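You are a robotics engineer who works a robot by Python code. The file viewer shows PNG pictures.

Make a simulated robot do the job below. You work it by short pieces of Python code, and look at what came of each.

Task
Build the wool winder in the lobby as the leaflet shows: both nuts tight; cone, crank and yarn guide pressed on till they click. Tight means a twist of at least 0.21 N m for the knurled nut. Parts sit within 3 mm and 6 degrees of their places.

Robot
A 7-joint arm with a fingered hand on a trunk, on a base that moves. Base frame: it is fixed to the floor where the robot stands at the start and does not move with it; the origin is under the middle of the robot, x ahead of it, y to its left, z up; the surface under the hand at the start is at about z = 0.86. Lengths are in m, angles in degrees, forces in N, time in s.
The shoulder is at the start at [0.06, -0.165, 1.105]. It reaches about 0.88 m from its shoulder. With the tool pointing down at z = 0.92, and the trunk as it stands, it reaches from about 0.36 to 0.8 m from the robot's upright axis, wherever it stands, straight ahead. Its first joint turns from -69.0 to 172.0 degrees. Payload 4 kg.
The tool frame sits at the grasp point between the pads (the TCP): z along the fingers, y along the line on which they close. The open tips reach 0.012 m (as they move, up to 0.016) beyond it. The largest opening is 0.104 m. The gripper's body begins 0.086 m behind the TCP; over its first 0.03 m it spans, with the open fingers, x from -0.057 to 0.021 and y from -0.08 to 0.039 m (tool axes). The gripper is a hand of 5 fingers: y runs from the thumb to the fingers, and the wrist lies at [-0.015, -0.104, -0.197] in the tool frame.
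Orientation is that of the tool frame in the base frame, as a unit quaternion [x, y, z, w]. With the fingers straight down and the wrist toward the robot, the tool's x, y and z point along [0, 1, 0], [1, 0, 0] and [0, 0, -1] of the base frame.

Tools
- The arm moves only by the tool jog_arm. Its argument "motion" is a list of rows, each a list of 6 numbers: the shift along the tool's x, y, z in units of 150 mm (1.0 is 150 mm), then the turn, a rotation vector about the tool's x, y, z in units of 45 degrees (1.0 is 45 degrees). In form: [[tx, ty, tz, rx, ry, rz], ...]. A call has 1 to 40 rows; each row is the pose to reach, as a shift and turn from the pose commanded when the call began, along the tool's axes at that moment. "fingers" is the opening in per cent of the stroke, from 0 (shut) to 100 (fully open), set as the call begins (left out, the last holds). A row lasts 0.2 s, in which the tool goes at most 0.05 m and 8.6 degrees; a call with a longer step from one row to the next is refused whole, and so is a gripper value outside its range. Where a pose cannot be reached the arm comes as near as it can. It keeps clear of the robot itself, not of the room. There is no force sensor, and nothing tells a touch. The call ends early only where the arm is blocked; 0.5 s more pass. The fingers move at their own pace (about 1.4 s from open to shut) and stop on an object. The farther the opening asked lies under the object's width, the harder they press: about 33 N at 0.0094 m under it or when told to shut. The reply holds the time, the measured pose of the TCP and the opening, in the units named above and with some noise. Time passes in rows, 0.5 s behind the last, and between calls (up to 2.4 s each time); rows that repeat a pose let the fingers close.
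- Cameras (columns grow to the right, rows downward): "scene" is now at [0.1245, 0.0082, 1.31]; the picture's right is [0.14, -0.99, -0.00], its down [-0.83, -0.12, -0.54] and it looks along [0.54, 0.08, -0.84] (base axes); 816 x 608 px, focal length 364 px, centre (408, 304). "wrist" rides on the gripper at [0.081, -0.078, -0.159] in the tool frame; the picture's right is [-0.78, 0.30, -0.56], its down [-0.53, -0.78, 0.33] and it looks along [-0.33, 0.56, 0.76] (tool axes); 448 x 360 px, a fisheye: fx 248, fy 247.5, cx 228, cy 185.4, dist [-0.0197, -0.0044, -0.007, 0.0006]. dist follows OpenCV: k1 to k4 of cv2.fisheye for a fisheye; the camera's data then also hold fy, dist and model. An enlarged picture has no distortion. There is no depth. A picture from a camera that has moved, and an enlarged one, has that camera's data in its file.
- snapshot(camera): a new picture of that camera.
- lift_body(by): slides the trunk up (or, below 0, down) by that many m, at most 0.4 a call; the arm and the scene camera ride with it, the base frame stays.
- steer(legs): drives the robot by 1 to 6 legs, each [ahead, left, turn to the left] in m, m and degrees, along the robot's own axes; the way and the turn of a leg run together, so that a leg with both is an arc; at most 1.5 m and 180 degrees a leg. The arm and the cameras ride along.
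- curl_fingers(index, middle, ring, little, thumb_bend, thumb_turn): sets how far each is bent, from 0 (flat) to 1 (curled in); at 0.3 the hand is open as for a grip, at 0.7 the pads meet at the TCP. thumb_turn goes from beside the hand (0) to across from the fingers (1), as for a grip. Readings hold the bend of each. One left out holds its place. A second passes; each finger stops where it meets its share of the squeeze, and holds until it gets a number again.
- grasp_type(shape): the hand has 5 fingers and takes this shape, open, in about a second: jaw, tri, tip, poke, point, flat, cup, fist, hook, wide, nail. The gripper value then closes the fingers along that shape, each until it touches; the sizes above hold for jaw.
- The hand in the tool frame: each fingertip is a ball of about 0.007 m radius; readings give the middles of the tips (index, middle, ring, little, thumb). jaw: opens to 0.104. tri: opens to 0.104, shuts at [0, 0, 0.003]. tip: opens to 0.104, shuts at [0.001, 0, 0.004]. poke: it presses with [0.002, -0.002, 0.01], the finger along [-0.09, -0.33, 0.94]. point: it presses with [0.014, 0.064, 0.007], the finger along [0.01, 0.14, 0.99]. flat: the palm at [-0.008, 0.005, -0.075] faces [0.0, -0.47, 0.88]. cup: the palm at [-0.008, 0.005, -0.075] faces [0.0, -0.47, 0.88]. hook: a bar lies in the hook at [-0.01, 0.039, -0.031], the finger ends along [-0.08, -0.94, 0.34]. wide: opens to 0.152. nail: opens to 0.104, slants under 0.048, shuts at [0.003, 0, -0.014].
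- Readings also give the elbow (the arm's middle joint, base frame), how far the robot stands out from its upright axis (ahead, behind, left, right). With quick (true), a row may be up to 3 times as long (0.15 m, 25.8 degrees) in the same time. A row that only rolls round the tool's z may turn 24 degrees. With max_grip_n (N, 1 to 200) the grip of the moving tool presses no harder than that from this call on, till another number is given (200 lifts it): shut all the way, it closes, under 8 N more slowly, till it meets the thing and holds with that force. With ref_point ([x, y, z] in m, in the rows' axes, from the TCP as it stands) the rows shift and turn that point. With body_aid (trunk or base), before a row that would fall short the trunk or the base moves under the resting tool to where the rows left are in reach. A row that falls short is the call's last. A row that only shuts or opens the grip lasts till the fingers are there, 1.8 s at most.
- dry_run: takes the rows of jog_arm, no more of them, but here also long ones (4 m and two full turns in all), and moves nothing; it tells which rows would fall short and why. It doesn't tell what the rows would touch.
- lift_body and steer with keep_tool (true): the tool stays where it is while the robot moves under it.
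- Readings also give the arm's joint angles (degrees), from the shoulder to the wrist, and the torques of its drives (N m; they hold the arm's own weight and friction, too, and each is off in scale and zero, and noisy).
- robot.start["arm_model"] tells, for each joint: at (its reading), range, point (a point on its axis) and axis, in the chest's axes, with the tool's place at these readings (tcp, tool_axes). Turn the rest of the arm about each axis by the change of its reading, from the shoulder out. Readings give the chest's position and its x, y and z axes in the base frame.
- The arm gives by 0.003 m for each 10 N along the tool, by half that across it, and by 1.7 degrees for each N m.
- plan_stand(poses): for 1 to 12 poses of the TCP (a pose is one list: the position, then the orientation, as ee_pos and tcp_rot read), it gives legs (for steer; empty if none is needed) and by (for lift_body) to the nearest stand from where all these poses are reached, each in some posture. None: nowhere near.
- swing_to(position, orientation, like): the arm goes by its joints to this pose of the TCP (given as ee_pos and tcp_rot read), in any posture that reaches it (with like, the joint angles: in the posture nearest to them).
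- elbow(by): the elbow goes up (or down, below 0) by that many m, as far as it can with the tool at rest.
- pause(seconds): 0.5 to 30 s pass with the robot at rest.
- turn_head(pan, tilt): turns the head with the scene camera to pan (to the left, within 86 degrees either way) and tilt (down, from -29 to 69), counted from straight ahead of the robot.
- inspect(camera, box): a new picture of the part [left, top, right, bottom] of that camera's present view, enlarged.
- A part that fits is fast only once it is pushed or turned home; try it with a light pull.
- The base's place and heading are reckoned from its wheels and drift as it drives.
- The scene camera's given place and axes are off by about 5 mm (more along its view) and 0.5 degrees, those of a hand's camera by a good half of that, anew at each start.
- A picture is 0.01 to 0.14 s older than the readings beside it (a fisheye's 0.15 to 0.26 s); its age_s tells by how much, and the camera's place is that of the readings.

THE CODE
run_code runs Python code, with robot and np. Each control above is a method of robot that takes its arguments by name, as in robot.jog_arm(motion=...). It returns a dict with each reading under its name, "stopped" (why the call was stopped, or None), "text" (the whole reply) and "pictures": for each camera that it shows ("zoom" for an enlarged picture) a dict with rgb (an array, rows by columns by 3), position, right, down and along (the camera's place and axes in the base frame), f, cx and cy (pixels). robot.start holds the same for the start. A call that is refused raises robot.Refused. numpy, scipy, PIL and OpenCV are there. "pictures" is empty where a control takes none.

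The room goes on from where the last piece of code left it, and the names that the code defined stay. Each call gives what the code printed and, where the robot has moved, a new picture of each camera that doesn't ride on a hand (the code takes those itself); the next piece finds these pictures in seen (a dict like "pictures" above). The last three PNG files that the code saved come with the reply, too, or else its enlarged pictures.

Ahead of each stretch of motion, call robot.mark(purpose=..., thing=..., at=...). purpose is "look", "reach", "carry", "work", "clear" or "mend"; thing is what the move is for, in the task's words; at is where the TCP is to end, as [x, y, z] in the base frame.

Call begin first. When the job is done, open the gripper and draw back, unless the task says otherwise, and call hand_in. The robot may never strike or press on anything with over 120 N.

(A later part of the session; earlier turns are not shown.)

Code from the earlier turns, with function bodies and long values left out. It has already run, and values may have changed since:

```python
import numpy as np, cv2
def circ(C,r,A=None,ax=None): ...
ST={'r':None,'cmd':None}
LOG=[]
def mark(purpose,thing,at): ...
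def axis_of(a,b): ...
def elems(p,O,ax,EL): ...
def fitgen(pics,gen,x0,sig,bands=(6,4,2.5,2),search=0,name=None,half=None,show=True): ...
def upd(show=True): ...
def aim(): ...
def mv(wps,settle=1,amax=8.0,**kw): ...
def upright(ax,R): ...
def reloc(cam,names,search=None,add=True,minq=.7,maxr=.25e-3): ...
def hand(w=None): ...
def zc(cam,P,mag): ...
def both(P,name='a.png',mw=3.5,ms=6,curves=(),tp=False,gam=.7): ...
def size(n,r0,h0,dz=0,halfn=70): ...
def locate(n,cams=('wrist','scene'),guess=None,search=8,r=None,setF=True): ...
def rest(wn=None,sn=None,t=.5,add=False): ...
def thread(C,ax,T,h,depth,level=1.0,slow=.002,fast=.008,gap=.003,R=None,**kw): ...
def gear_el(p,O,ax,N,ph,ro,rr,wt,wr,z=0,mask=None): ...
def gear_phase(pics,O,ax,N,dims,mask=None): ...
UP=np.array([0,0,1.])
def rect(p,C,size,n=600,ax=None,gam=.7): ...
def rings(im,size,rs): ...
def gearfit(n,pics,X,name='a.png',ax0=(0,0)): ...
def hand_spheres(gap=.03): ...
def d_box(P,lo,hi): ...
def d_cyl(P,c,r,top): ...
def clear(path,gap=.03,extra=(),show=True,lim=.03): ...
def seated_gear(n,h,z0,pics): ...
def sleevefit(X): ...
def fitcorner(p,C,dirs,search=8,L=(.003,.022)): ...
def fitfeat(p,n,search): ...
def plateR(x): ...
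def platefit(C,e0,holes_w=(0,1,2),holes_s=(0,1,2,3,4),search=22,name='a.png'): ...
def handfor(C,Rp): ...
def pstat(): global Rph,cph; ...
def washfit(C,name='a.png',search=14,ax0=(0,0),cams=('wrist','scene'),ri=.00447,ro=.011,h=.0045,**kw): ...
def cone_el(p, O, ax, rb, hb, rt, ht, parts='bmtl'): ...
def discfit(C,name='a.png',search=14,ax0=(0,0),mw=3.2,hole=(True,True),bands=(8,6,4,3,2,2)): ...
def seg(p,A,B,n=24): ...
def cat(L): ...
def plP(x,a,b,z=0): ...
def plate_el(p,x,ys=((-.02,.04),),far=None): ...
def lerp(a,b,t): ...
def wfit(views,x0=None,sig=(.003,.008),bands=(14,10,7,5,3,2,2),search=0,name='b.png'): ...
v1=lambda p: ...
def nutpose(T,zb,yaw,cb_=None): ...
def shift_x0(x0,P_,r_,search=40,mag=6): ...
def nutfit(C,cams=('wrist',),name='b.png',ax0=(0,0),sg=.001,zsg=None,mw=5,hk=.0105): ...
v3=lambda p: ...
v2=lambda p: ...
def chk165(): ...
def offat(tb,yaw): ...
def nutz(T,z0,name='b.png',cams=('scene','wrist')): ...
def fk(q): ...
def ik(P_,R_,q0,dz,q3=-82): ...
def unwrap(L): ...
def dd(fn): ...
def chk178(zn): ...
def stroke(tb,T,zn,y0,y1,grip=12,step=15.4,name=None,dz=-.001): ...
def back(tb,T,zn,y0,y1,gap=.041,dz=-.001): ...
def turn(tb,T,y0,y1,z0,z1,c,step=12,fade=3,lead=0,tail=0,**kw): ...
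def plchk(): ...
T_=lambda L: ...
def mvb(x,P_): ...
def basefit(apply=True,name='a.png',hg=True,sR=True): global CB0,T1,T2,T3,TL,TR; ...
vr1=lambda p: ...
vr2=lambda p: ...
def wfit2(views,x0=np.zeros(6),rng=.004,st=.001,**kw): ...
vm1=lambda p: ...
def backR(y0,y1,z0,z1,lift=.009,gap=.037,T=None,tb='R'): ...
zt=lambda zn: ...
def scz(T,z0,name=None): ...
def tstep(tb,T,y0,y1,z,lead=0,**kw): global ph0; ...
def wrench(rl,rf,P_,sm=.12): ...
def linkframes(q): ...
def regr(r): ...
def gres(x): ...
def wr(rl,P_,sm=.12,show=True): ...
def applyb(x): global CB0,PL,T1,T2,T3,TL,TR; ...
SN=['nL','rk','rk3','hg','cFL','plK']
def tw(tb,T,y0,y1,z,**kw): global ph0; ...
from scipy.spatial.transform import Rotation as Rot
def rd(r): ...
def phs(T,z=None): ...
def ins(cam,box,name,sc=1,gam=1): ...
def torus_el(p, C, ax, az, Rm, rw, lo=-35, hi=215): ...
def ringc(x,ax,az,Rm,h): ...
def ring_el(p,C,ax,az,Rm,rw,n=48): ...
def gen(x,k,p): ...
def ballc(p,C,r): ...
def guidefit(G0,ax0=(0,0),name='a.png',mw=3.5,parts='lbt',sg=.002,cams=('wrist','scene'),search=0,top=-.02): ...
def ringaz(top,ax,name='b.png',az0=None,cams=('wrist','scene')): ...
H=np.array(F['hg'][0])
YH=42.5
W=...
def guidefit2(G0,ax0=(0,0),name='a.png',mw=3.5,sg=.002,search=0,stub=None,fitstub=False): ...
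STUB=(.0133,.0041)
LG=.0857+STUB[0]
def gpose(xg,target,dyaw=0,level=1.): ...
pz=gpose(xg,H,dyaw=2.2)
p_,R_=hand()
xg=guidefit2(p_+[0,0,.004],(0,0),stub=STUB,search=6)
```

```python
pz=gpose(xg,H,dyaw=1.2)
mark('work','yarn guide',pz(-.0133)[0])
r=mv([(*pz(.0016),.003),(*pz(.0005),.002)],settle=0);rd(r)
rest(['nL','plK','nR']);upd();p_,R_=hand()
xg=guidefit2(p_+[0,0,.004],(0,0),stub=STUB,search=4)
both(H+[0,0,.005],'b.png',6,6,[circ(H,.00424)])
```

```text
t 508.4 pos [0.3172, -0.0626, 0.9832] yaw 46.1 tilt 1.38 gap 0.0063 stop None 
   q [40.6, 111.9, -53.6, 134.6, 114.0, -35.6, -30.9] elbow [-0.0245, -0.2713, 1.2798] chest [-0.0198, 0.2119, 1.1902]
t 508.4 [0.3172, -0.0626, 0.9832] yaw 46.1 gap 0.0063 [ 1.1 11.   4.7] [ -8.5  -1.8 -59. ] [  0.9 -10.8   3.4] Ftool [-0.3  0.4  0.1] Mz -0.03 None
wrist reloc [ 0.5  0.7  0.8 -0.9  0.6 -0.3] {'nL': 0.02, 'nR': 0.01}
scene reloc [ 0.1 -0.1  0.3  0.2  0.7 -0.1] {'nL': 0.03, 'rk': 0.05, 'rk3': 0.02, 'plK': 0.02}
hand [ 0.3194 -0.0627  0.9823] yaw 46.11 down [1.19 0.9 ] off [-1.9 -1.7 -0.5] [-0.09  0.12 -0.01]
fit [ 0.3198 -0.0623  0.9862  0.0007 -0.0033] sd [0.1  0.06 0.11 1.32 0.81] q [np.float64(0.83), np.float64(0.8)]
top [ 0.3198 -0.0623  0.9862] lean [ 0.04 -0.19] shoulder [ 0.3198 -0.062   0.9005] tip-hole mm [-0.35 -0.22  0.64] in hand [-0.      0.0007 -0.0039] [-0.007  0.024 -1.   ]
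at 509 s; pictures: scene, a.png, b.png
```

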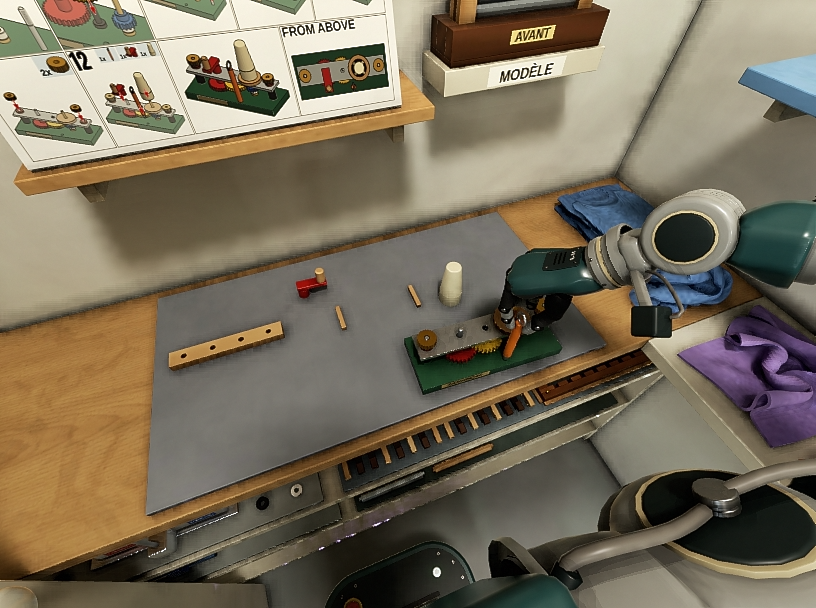

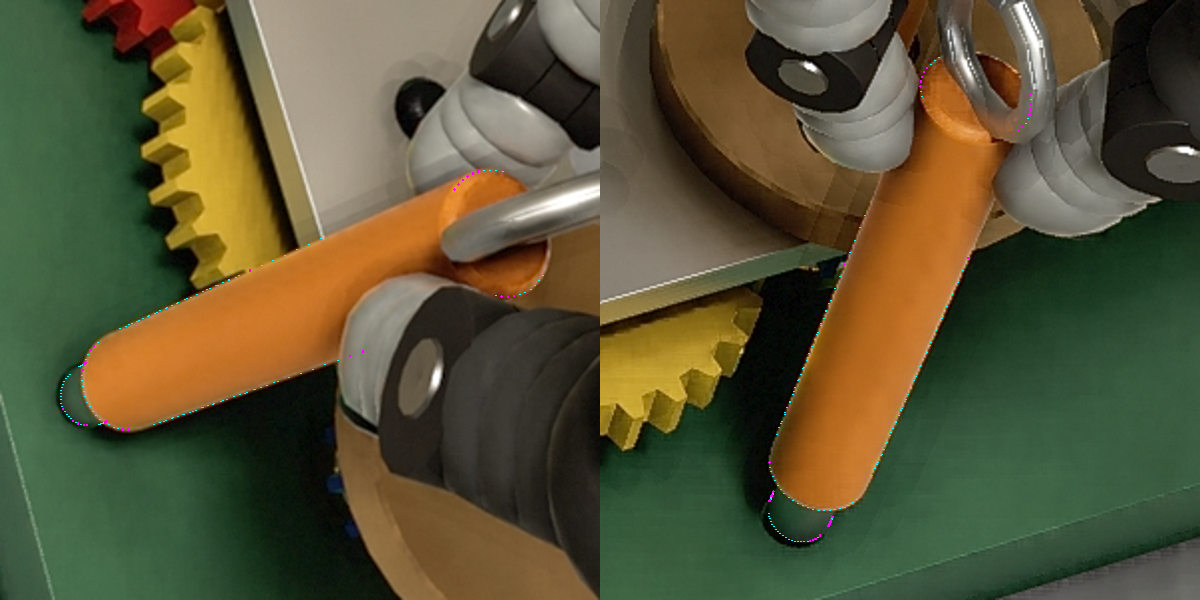

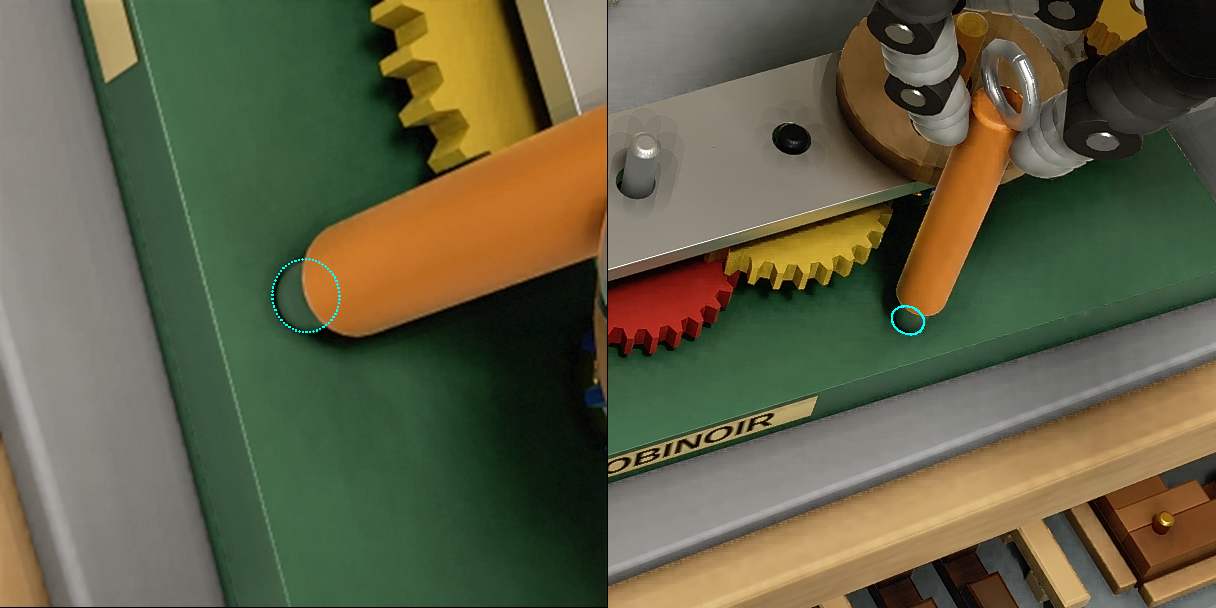

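```python
pz=gpose(xg,H+[-.0001,-.0001,0],level=0)
r=mv([(*pz(-.003),.0018),(*pz(-.009),.003)],settle=0);rd(r)
reloc('wrist',['nL','plK','nR'],add=False);reloc('scene',SN,add=False);p_,R_=hand()
xg=guidefit2(p_+[0,0,.004],(0,0),search=4)
both(H+[0,0,.005],'b.png',6,6,[circ(H,.00424)])
```

```text
t 510.1 pos [0.3201, -0.0629, 0.9722] yaw 46.2 tilt 1.45 gap 0.0063 stop None 
   q [39.7, 111.1, -54.7, 134.3, 112.5, -34.3, -30.8] elbow [-0.0234, -0.2716, 1.2773] chest [-0.0197, 0.2117, 1.1902]
t 510.1 [0.3201, -0.0629, 0.9722] yaw 46.2 gap 0.0063 [ 1.1 11.   4.7] [ -8.5  -1.8 -59. ] [  0.9 -10.8   3.4] Ftool [-0.6  0.9  1.8] Mz -0.09 None
wrist reloc [ 0.8  0.7  0.3 -0.9  0.9  0.2] {'nL': 0.01, 'nR': 0.0}
scene reloc [ 0.1 -0.1  0.3  0.3  0.7 -0.2] {'nL': 0.05, 'rk': 0.05, 'rk3': 0.02, 'plK': 0.02}
fit [ 0.3209 -0.0623  0.9764  0.0054 -0.0039] sd [0.1  0.06 0.13 1.52 1.04] q [np.float64(0.92), np.float64(0.85)]
top [ 0.3209 -0.0623  0.9764] lean [ 0.31 -0.23] shoulder [ 0.3204 -0.062   0.8907] tip-hole mm [ 0.2  -0.22 -8.87] in hand [-0.      0.0008 -0.0039] [-0.011  0.027 -1.   ]
at 510 s; pictures: scene, a.png, b.png
```

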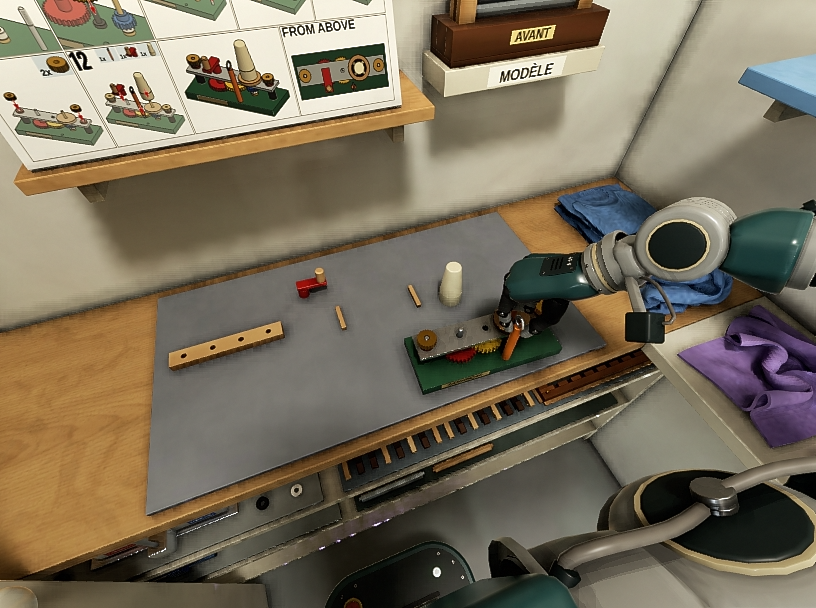

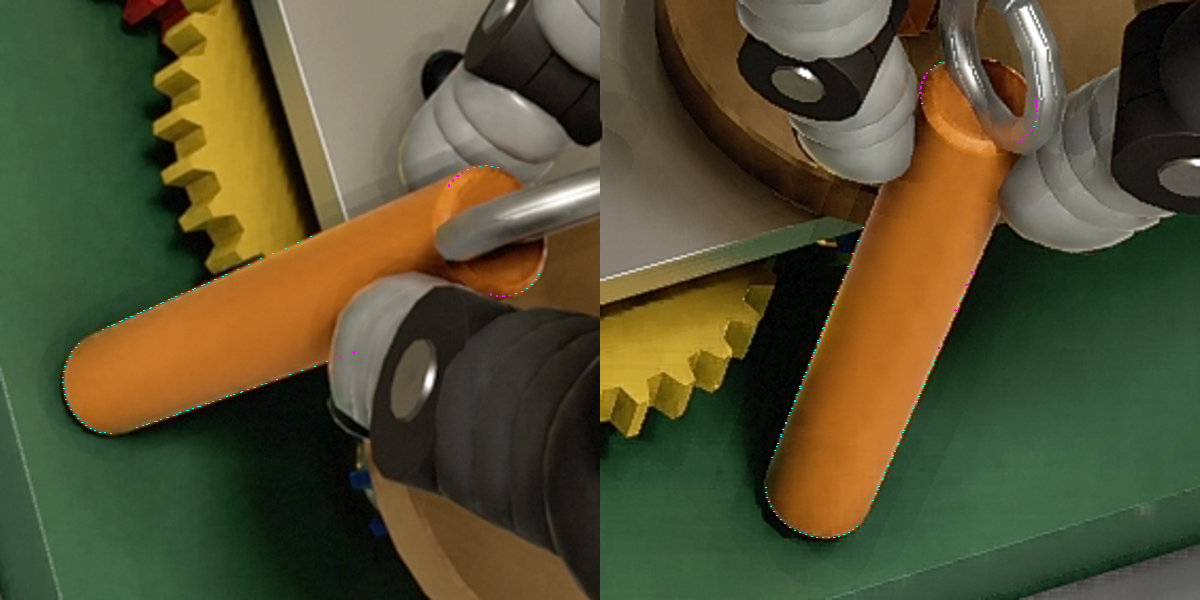

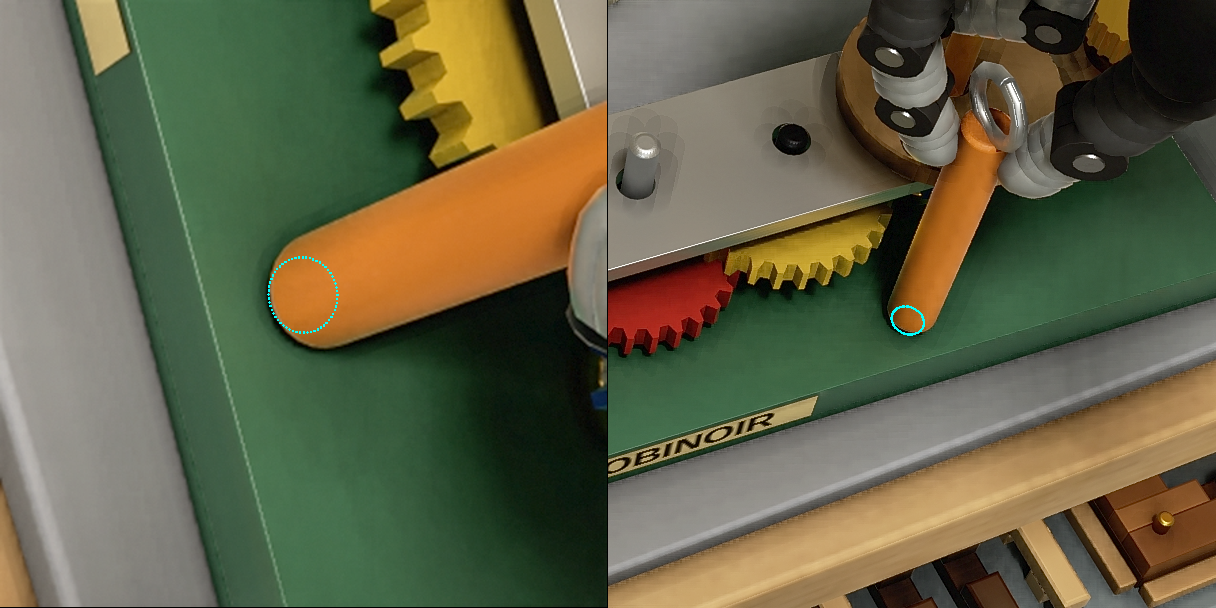

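```python
def gstate(name='a.png'):
    import contextlib,io
    global xg,p_,R_
    with contextlib.redirect_stdout(io.StringIO()):
        reloc('wrist',['nL','plK','nR'],add=False);reloc('scene',SN,add=False);p_,R_=hand()
    xg=guidefit2(np.r_[xg[:2],min(xg[2],p_[2]+.012)] if False else xg[:3],xg[3:5],search=12,name=name);print('hand',p_.round(4))
r=mv([(*pz(-.0165),.002)],settle=0);rd(r)
xg[2]=.9735;gstate()
```

```text
t 511.4 pos [0.32, -0.0621, 0.9679] yaw 46.1 tilt 1.49 gap 0.0063 stop None 
   q [39.1, 110.6, -55.1, 134.2, 111.5, -33.4, -30.6] elbow [-0.0162, -0.2732, 1.2804] chest [-0.0203, 0.2119, 1.1895]
t 511.4 [0.32, -0.0621, 0.9679] yaw 46.1 gap 0.0063 [ 1.2 10.7  4.4] [ -8.5  -1.8 -59. ] [  0.9 -10.8   3.4] Ftool [-2.6  0.5  6.9] Mz 0.27 None
fit [ 0.3201 -0.0616  0.9733  0.0005 -0.0004] sd [0.1  0.06 0.16 1.61 1.03] q [np.float64(0.86), np.float64(0.8)]
top [ 0.3201 -0.0616  0.9733] lean [ 0.03 -0.02] shoulder [ 0.3201 -0.0616  0.8876] tip-hole mm [ -0.05   0.15 -12.05] in hand [ 0.0005  0.0003 -0.0048] [-0.005  0.026 -1.   ]
hand [ 0.3203 -0.0621  0.9685]
at 511 s; pictures: scene, a.png
```

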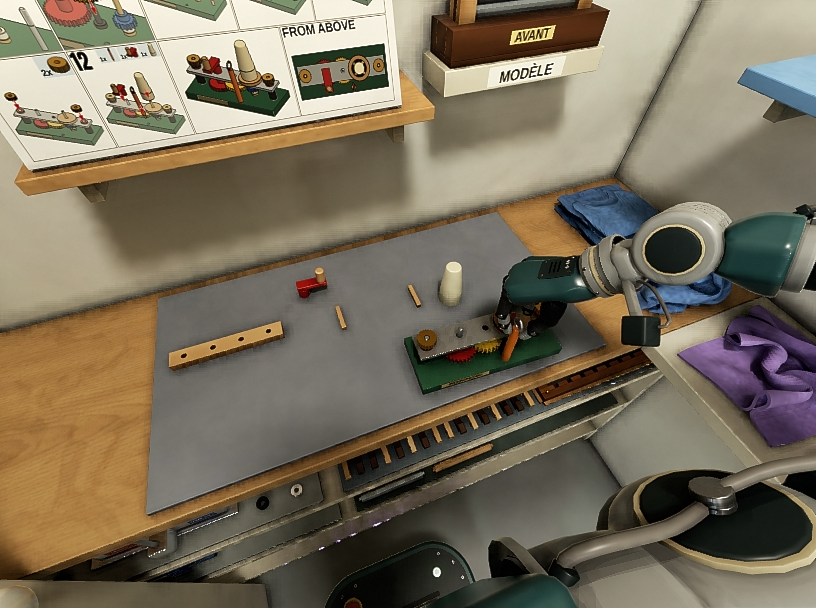

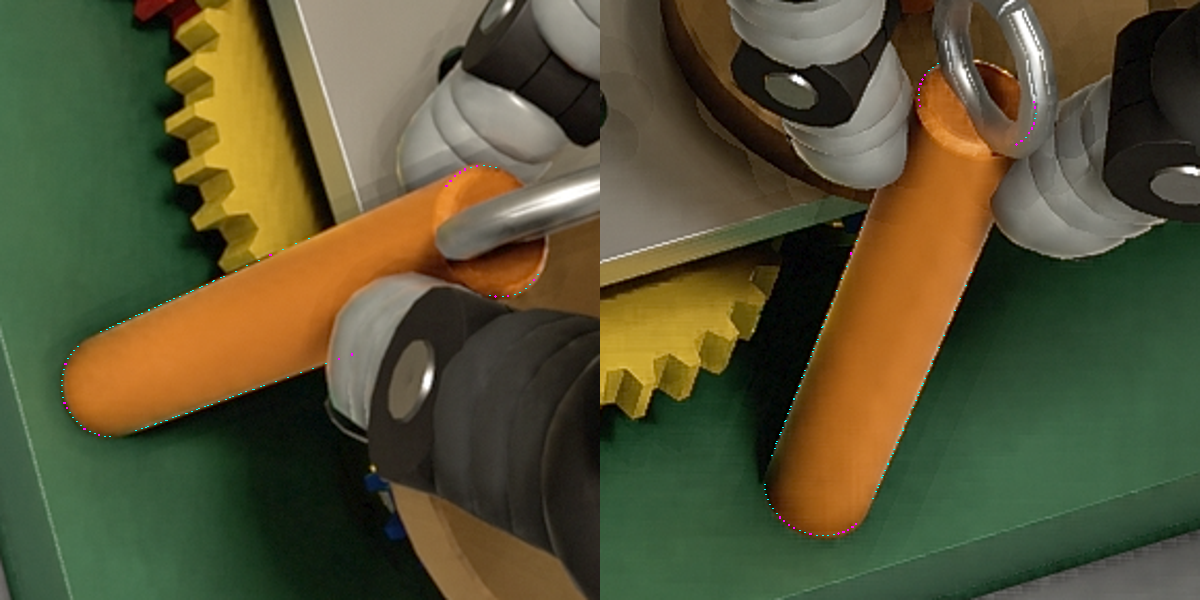

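```python
r=mv([(*pz(-.020),.002)],settle=0);rd(r)
gstate()
```

```text
t 512.0 pos [0.3194, -0.0629, 0.9678] yaw 46.2 tilt 1.69 gap 0.0064 stop None 
   q [39.0, 110.6, -55.4, 134.2, 111.3, -32.9, -30.7] elbow [-0.0162, -0.2732, 1.2804] chest [-0.0204, 0.213, 1.1895]
t 512.0 [0.3194, -0.0629, 0.9678] yaw 46.2 gap 0.0064 [ 1.2 10.7  4.4] [ -8.5  -1.8 -59. ] [  0.9 -10.8   3.4] Ftool [-3.4 -0.3 11.2] Mz 0.46 None
fit [ 0.3204 -0.0618  0.9725  0.0015  0.0006] sd [0.1  0.06 0.12 1.52 0.91] q [np.float64(0.94), np.float64(0.89)]
top [ 0.3204 -0.0618  0.9725] lean [0.09 0.03] shoulder [ 0.3202 -0.0618  0.8868] tip-hole mm [  0.1   -0.1  -12.82] in hand [ 0.0001  0.0006 -0.0056] [-0.009  0.031 -0.999]
hand [ 0.3202 -0.0621  0.9669]
at 512 s; pictures: scene, a.png
```

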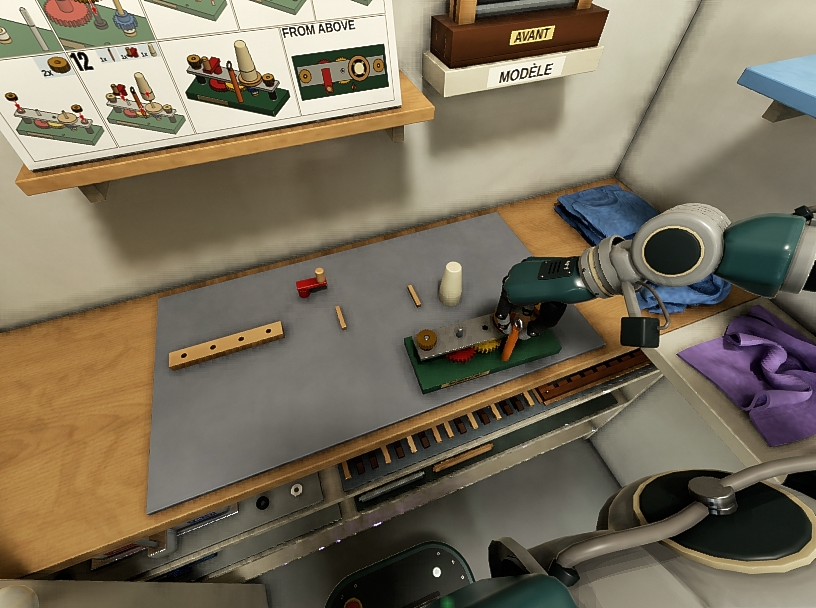

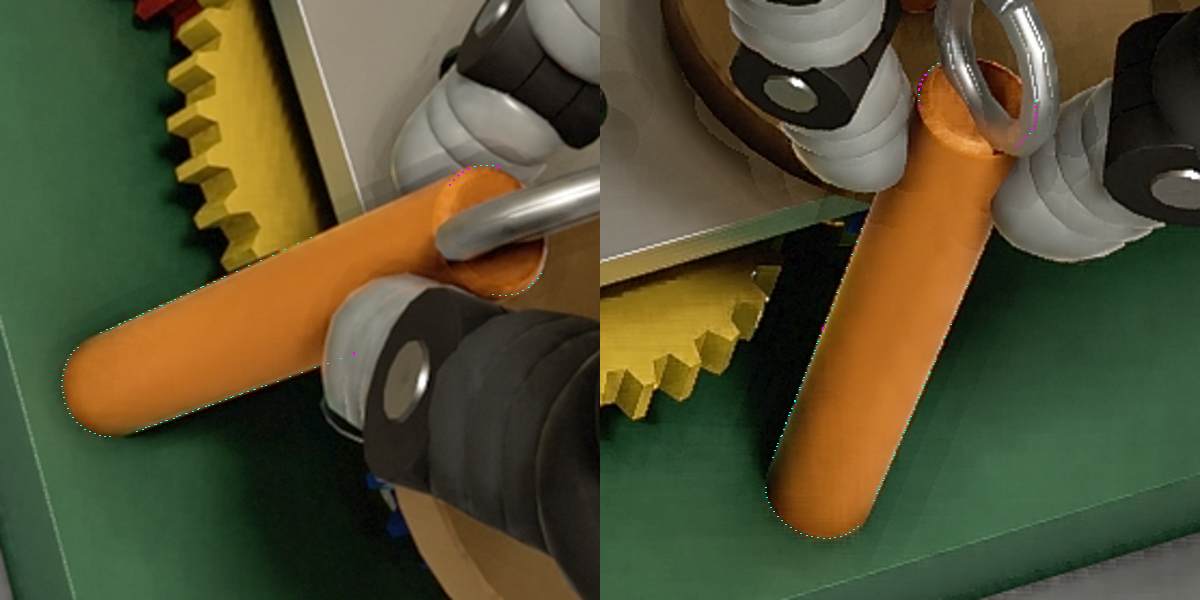

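```python
def rd(r,P_=None):
    P_=np.array(r['ee_pos']) if P_ is None else P_
    w_=wr([r],P_,show=False);R=Rot.from_quat(r['tcp_rot']).as_matrix();ft=np.array(r['fingertips'])*1e3
    print('t %.1f'%r['t'],r['ee_pos'],'gap',r['finger_gap'],ft[0].round(1),ft[1].round(1),ft[4].round(1),'F(base, on the part)',w_[:3].round(1),'M',w_[3:].round(2),r['stopped']);return w_
for r in LOG[-5:]: rd(r)
az=ringaz(xg[:3],UP,name='c.png')
both(H+[0,0,.005],'b.png',6,6,[circ(H,.0065)])
```

```text
t 508.4 [0.3172, -0.0626, 0.9832] gap 0.0063 [ 1.1 11.   4.7] [ -8.5  -1.8 -59. ] [  0.9 -10.8   3.4] F(base, on the part) [ 0.5 -0.   0.3] M [ 0.06 -0.01  0.03] None
t 508.9 [0.3172, -0.0628, 0.9833] gap 0.0063 [ 1.1 11.   4.7] [ -8.5  -1.8 -59. ] [  0.9 -10.8   3.4] F(base, on the part) [ 0.1 -0.5  0.2] M [ 0.03  0.04 -0.02] None
t 510.1 [0.3201, -0.0629, 0.9722] gap 0.0063 [ 1.1 11.   4.7] [ -8.5  -1.8 -59. ] [  0.9 -10.8   3.4] F(base, on the part) [ 1.1  0.7 -1.8] M [ 0.01 -0.01 -0.06] None
t 511.4 [0.32, -0.0621, 0.9679] gap 0.0063 [ 1.2 10.7  4.4] [ -8.5  -1.8 -59. ] [  0.9 -10.8   3.4] F(base, on the part) [ 1.8 -0.1 -6.6] M [0.09 0.07 0.14] None
t 512.0 [0.3194, -0.0629, 0.9678] gap 0.0064 [ 1.2 10.7  4.4] [ -8.5  -1.8 -59. ] [  0.9 -10.8   3.4] F(base, on the part) [  1.6  -0.2 -12.2] M [ 0.03 -0.04  0.08] None
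fit [-0.0485 -0.0001  0.    ] sd [3.36 0.09 0.02] q [np.float64(0.65), np.float64(0.25)]
ring azimuth -2.8
at 512 s; pictures: c.png, b.png
```

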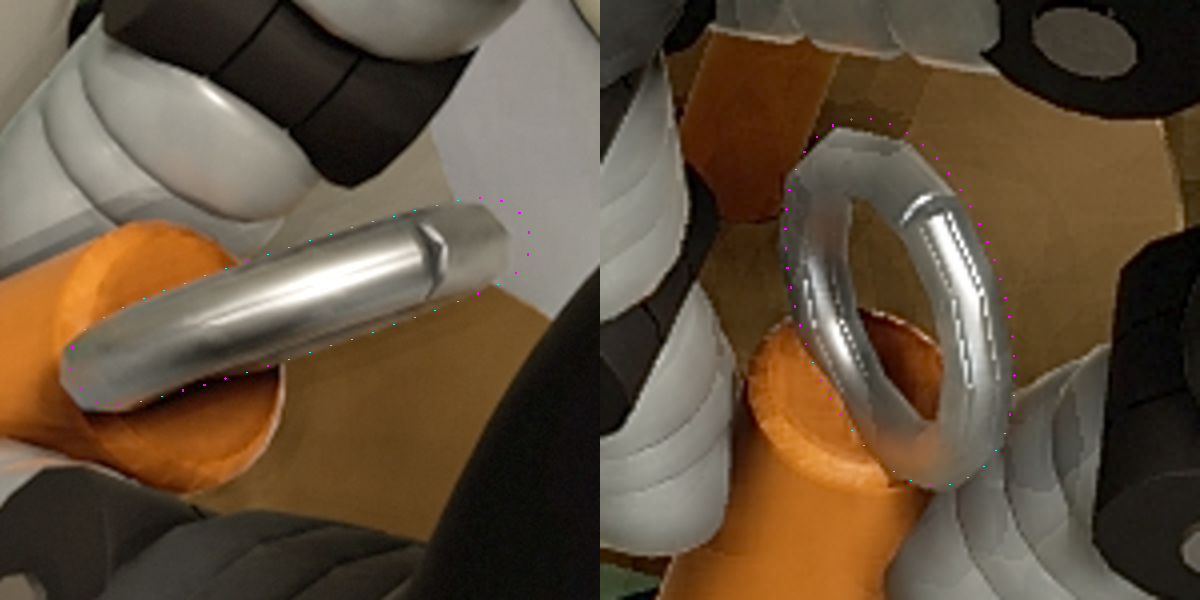

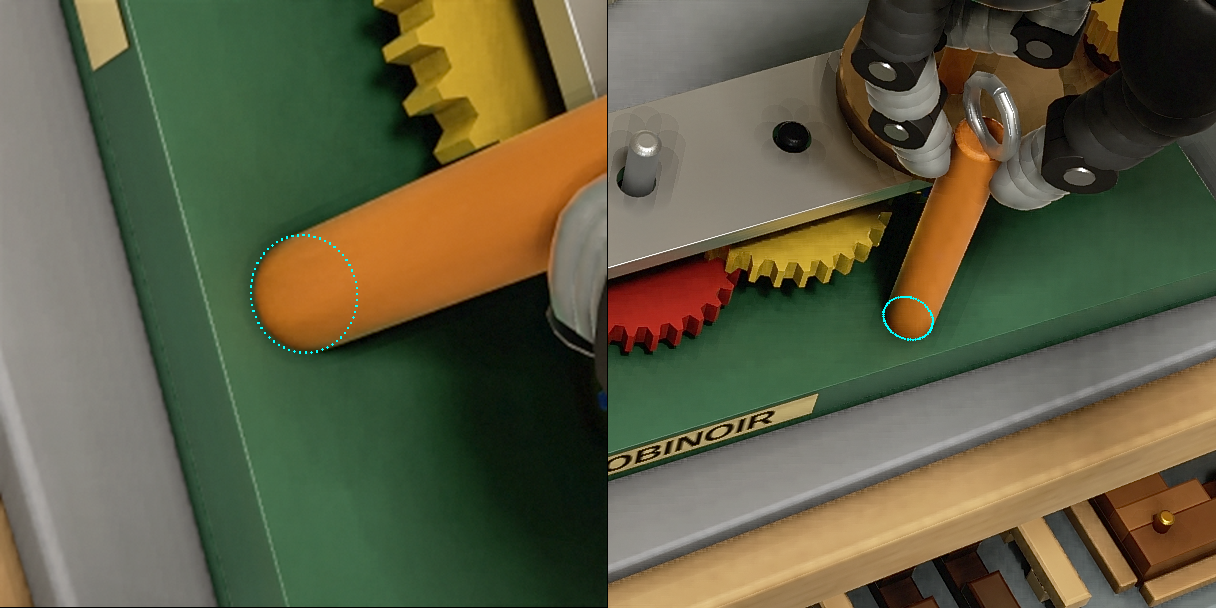

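```python
r=mv([(*pz(-.0225),.0025)],settle=0);rd(r);gstate()
z_press=xg[2]
mark('work','yarn guide',pz(-.0105)[0])
r=mv([(*pz(-.0105),.004)],settle=0);rd(r);gstate('b.png')
```

```text
t 512.3 pos [0.3195, -0.0629, 0.9675] yaw 46.2 tilt 1.65 gap 0.0066 stop None 
   q [39.0, 110.6, -55.6, 134.2, 111.3, -32.8, -30.8] elbow [-0.0175, -0.2728, 1.2775] chest [-0.0208, 0.2134, 1.1895]
t 512.3 [0.3195, -0.0629, 0.9675] gap 0.0066 [ 1.2 10.7  4.4] [ -8.5  -1.8 -59. ] [  0.9 -10.8   3.4] F(base, on the part) [  3.7   0.6 -18.7] M [0.06 0.04 0.09] None
fit [ 0.3203 -0.0618  0.9724  0.0003  0.0001] sd [0.11 0.06 0.12 1.63 0.99] q [np.float64(0.93), np.float64(0.88)]
top [ 0.3203 -0.0618  0.9724] lean [0.02 0.  ] shoulder [ 0.3203 -0.0618  0.8867] tip-hole mm [  0.16  -0.1  -12.86] in hand [ 0.0002  0.0005 -0.0058] [-0.01   0.032 -0.999]
hand [ 0.3203 -0.0622  0.9667]
t 513.4 pos [0.3197, -0.0631, 0.9714] yaw 46.1 tilt 1.44 gap 0.0059 stop None 
   q [39.7, 111.1, -54.9, 134.3, 112.4, -33.9, -30.9] elbow [-0.0218, -0.2725, 1.2753] chest [-0.0207, 0.2114, 1.1882]
t 513.4 [0.3197, -0.0631, 0.9714] gap 0.0059 [ 1.2 10.7  4.4] [ -8.5  -1.8 -59. ] [  0.9 -10.8   3.4] F(base, on the part) [-0.5  0.2  0.5] M [ 0.    0.01 -0.07] None
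fit [ 0.3206 -0.062   0.9722  0.0038 -0.0009] sd [0.09 0.06 0.15 1.37 0.94] q [np.float64(0.93), np.float64(0.79)]
top [ 0.3206 -0.062   0.9722] lean [ 0.22 -0.05] shoulder [ 0.3203 -0.0619  0.8865] tip-hole mm [  0.13  -0.16 -13.06] in hand [ 0.0001  0.001  -0.0033] [-0.007  0.028 -1.   ]
hand [ 0.3201 -0.0627  0.9689]
at 513 s; pictures: scene, a.png, b.png
```

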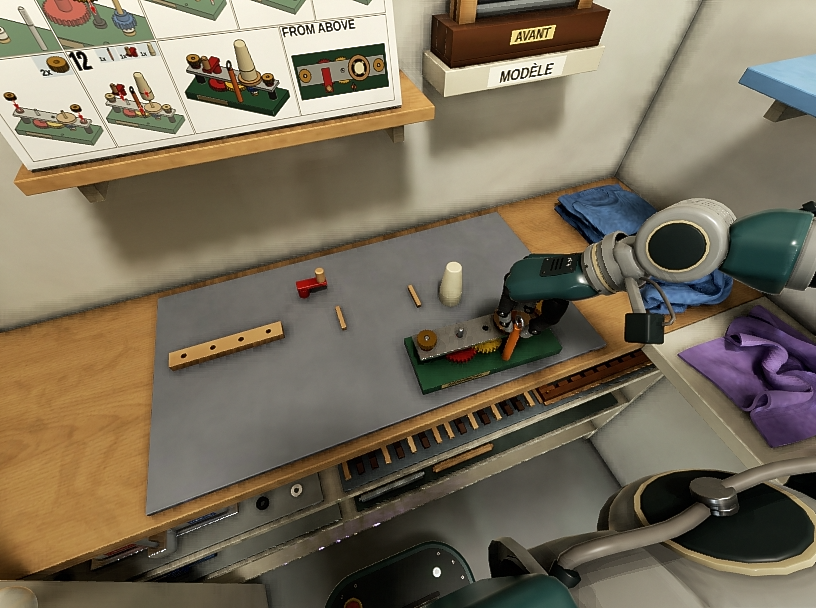

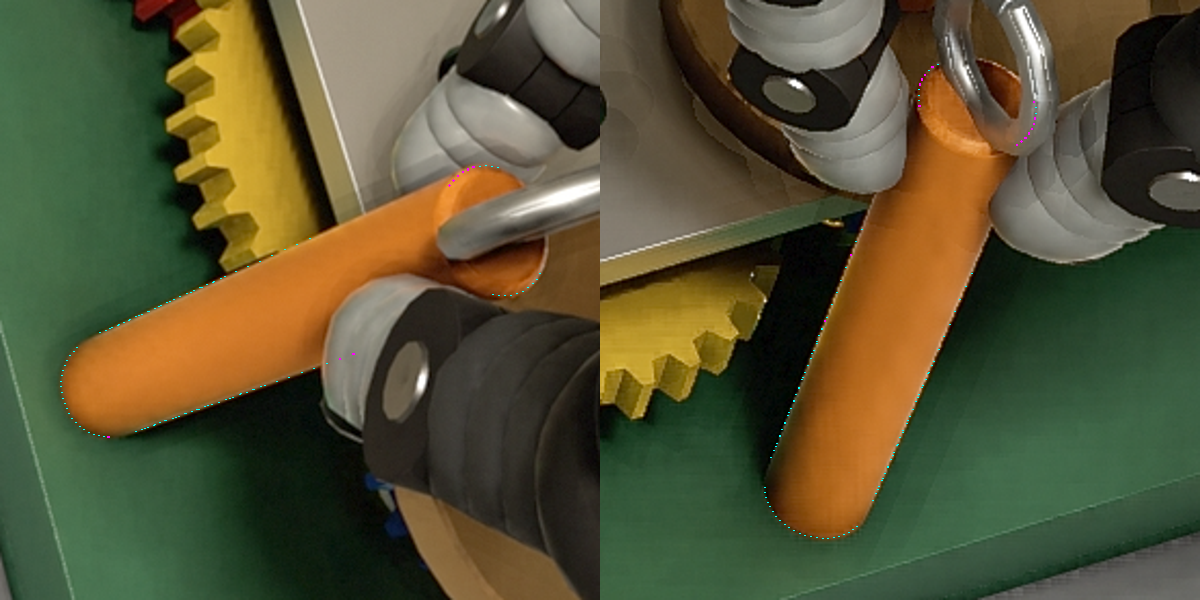

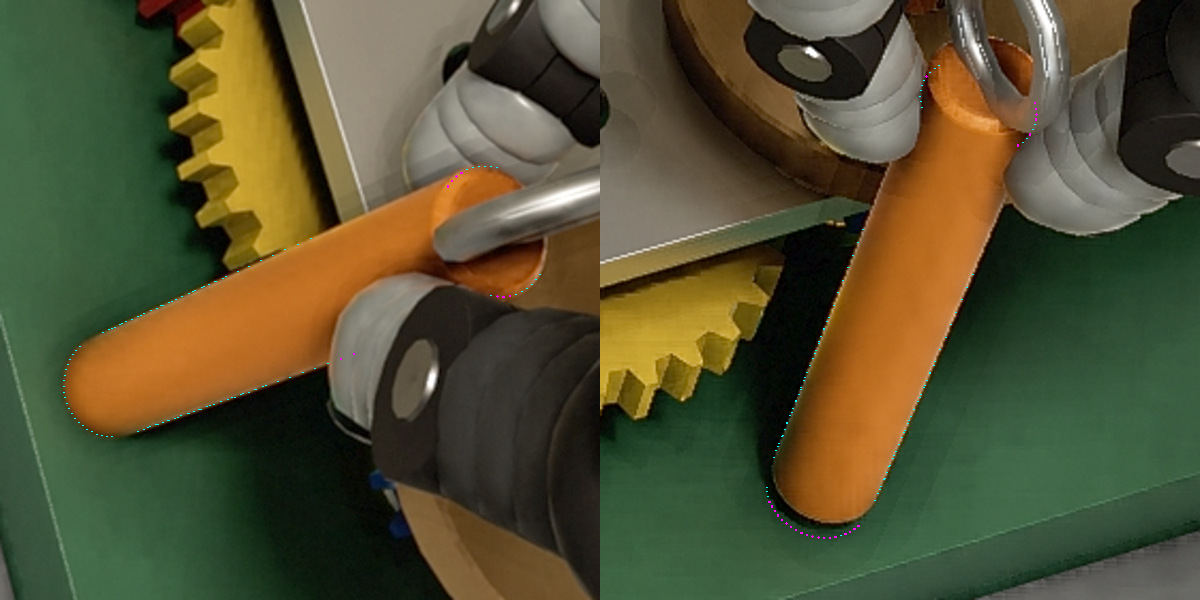

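```python
mark('work','yarn guide',pz(.0012)[0])
r=mv([(*pz(.0012),.005)],settle=0,max_grip_n=17);rd(r)
rest(['nL','plK','nR']);upd();p_,R_=hand();rd(ST['r'])
xg=guidefit2(p_+[0,0,.004],(0,0),stub=STUB,search=4)
az=ringaz(xg[:3],axis_of(*xg[3:5]),name='c.png')
both(H+[0,0,.005],'b.png',6,6,[circ(H,.00424)])
```

```text
t 515.0 pos [0.3216, -0.0637, 0.9824] yaw 46.1 tilt 1.44 gap 0.0053 stop None 
   q [40.6, 111.5, -53.4, 134.4, 113.7, -35.7, -30.5] elbow [-0.0233, -0.2693, 1.28] chest [-0.0206, 0.2113, 1.1882]
t 515.0 [0.3216, -0.0637, 0.9824] gap 0.0053 [ 0.6 11.1  3.9] [ -8.5  -1.8 -59. ] [  0.9 -10.8   3.4] F(base, on the part) [ 1.3  0.3 -2.4] M [ 0.03  0.07 -0.06] None
wrist reloc [-0.9 -0.1  0.6  0.2 -0.7  0.9] {'nL': 0.01, 'nR': 0.01}
scene reloc [ 0.1 -0.1  0.3  0.2  0.7 -0.1] {'nL': 0.03, 'rk': 0.04, 'rk3': 0.02, 'plK': 0.01}
hand [ 0.3217 -0.0624  0.9827] yaw 46.08 down [1.25 0.97] off [ 0.2 -1.6 -0.7] [-0.02  0.06 -0.05]
t 515.5 [0.3216, -0.0636, 0.9824] gap 0.0053 [ 0.6 11.1  3.9] [ -8.5  -1.8 -59. ] [  0.9 -10.8   3.4] F(base, on the part) [-0.1  0.4 -0.2] M [-0.01 -0.04  0.01] None
fit [ 0.3227 -0.0619  0.9867  0.0139  0.0151] sd [0.09 0.06 0.1  1.21 0.79] q [np.float64(0.92), np.float64(0.94)]
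top [ 0.3227 -0.0619  0.9867] lean [0.8  0.87] shoulder [ 0.3215 -0.0632  0.901 ] tip-hole mm [ 1.2  -1.65  1.14] in hand [-0.0003  0.0012 -0.004 ] [-0.003  0.048 -0.999]
fit [-0.069  -0.0004  0.0001] sd [3.72 0.07 0.02] q [np.float64(0.65), np.float64(0.35)]
ring azimuth -4.0
at 515 s; pictures: scene, a.png, c.png, b.png
```

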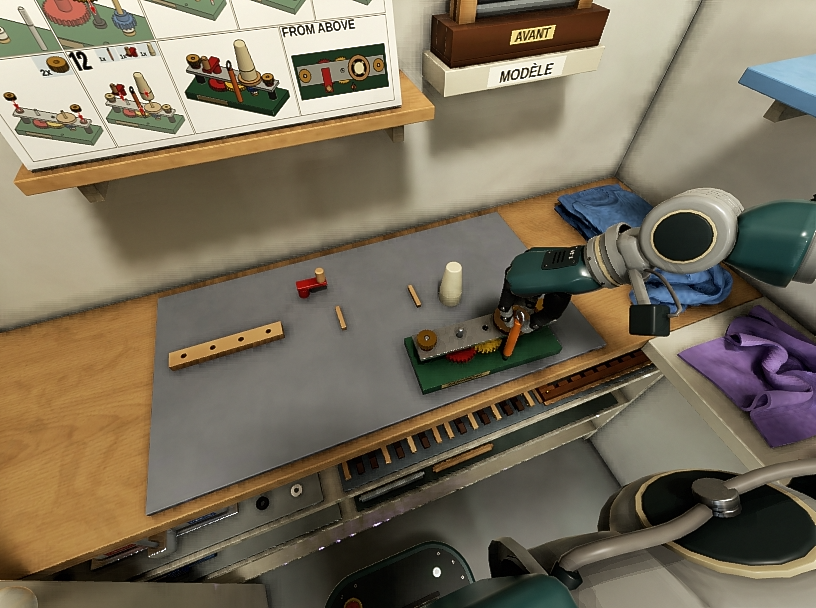

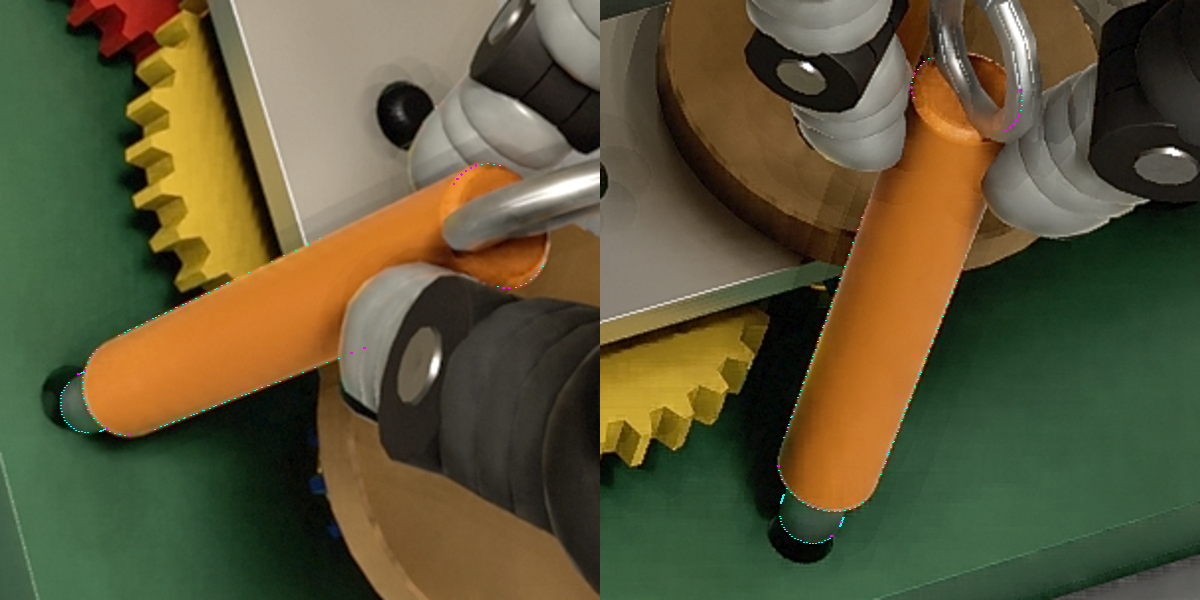

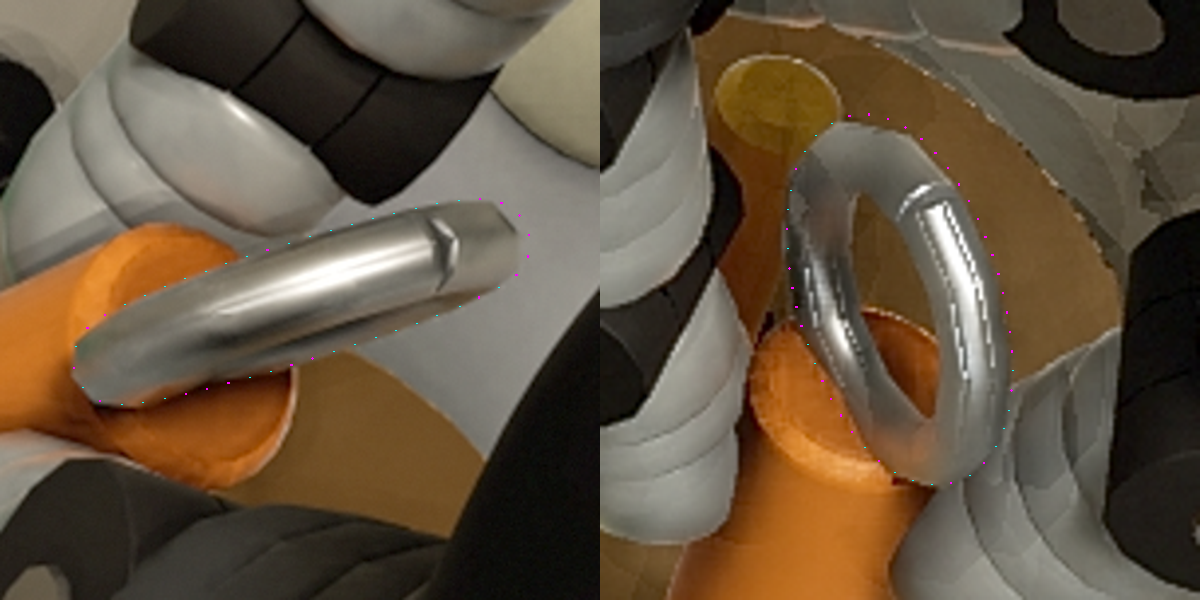

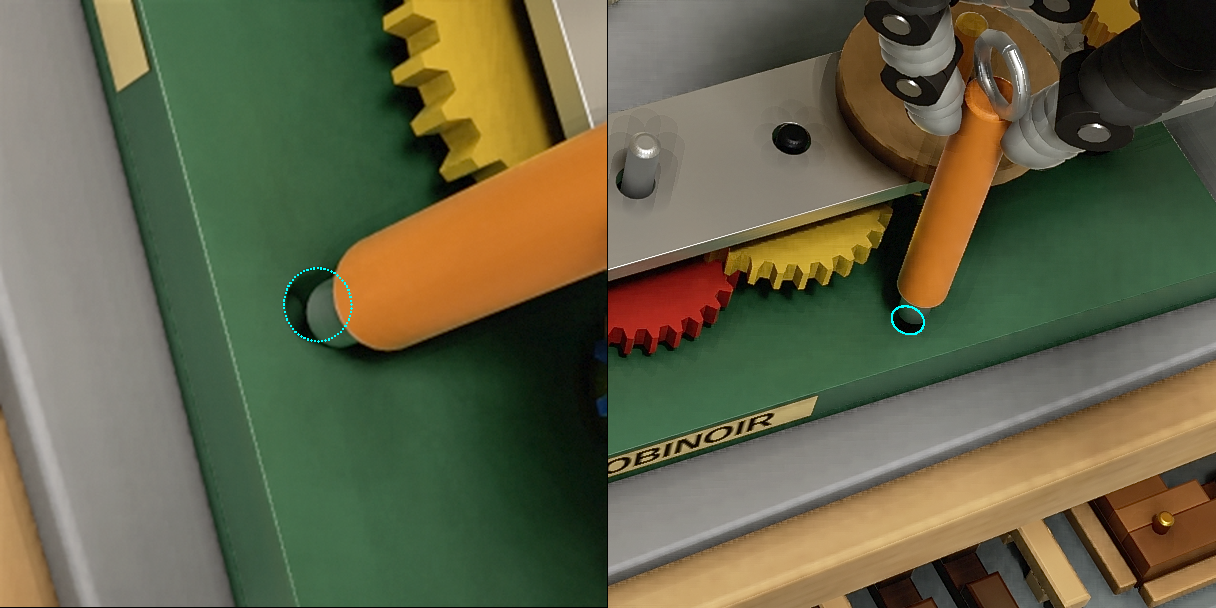

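```python
pz=gpose(xg,H,dyaw=1.3)
r=mv([(*pz(.0008),.002)],settle=0)
rest(['nL','plK','nR']);upd();p_,R_=hand();rd(ST['r'])
xg=guidefit2(p_+[0,0,.004],(0,0),stub=STUB,search=4)
both(H+[0,0,.005],'b.png',6,6,[circ(H,.00424)])
```

```text
t 516.2 pos [0.3191, -0.063, 0.9826] yaw 47.3 tilt 2.94 gap 0.0053 stop None 
   q [42.5, 112.1, -55.9, 134.1, 117.1, -35.1, -35.4] elbow [-0.0265, -0.2711, 1.2802] chest [-0.0208, 0.2112, 1.1882]
wrist reloc [ 0.3  0.4  0.1 -0.5  0.4 -0.1] {'nL': 0.0, 'nR': 0.0}
scene reloc [ 0.1 -0.1  0.3  0.2  0.6 -0. ] {'nL': 0.03, 'rk': 0.04, 'rk3': 0.02, 'plK': 0.01}
hand [ 0.3193 -0.0624  0.9832] yaw 47.26 down [2.07 1.96] off [ 0.2 -1.7  0.1] [ 0.06  0.   -0.16]
t 516.7 [0.3191, -0.0626, 0.9825] gap 0.0053 [ 0.6 11.1  3.9] [ -8.5  -1.8 -59. ] [ -1.4 -10.6   2.7] F(base, on the part) [ 1.   0.1 -1. ] M [0.06 0.06 0.1 ] None
fit [ 0.3206 -0.062   0.9871  0.0046  0.0138] sd [0.1  0.06 0.1  1.32 0.84] q [np.float64(0.93), np.float64(0.86)]
top [ 0.3206 -0.062   0.9871] lean [0.26 0.79] shoulder [ 0.3202 -0.0632  0.9014] tip-hole mm [ 0.02 -1.67  1.51] in hand [-0.0007  0.0014 -0.0038] [ 0.003  0.063 -0.998]
at 517 s; pictures: scene, a.png, b.png
```

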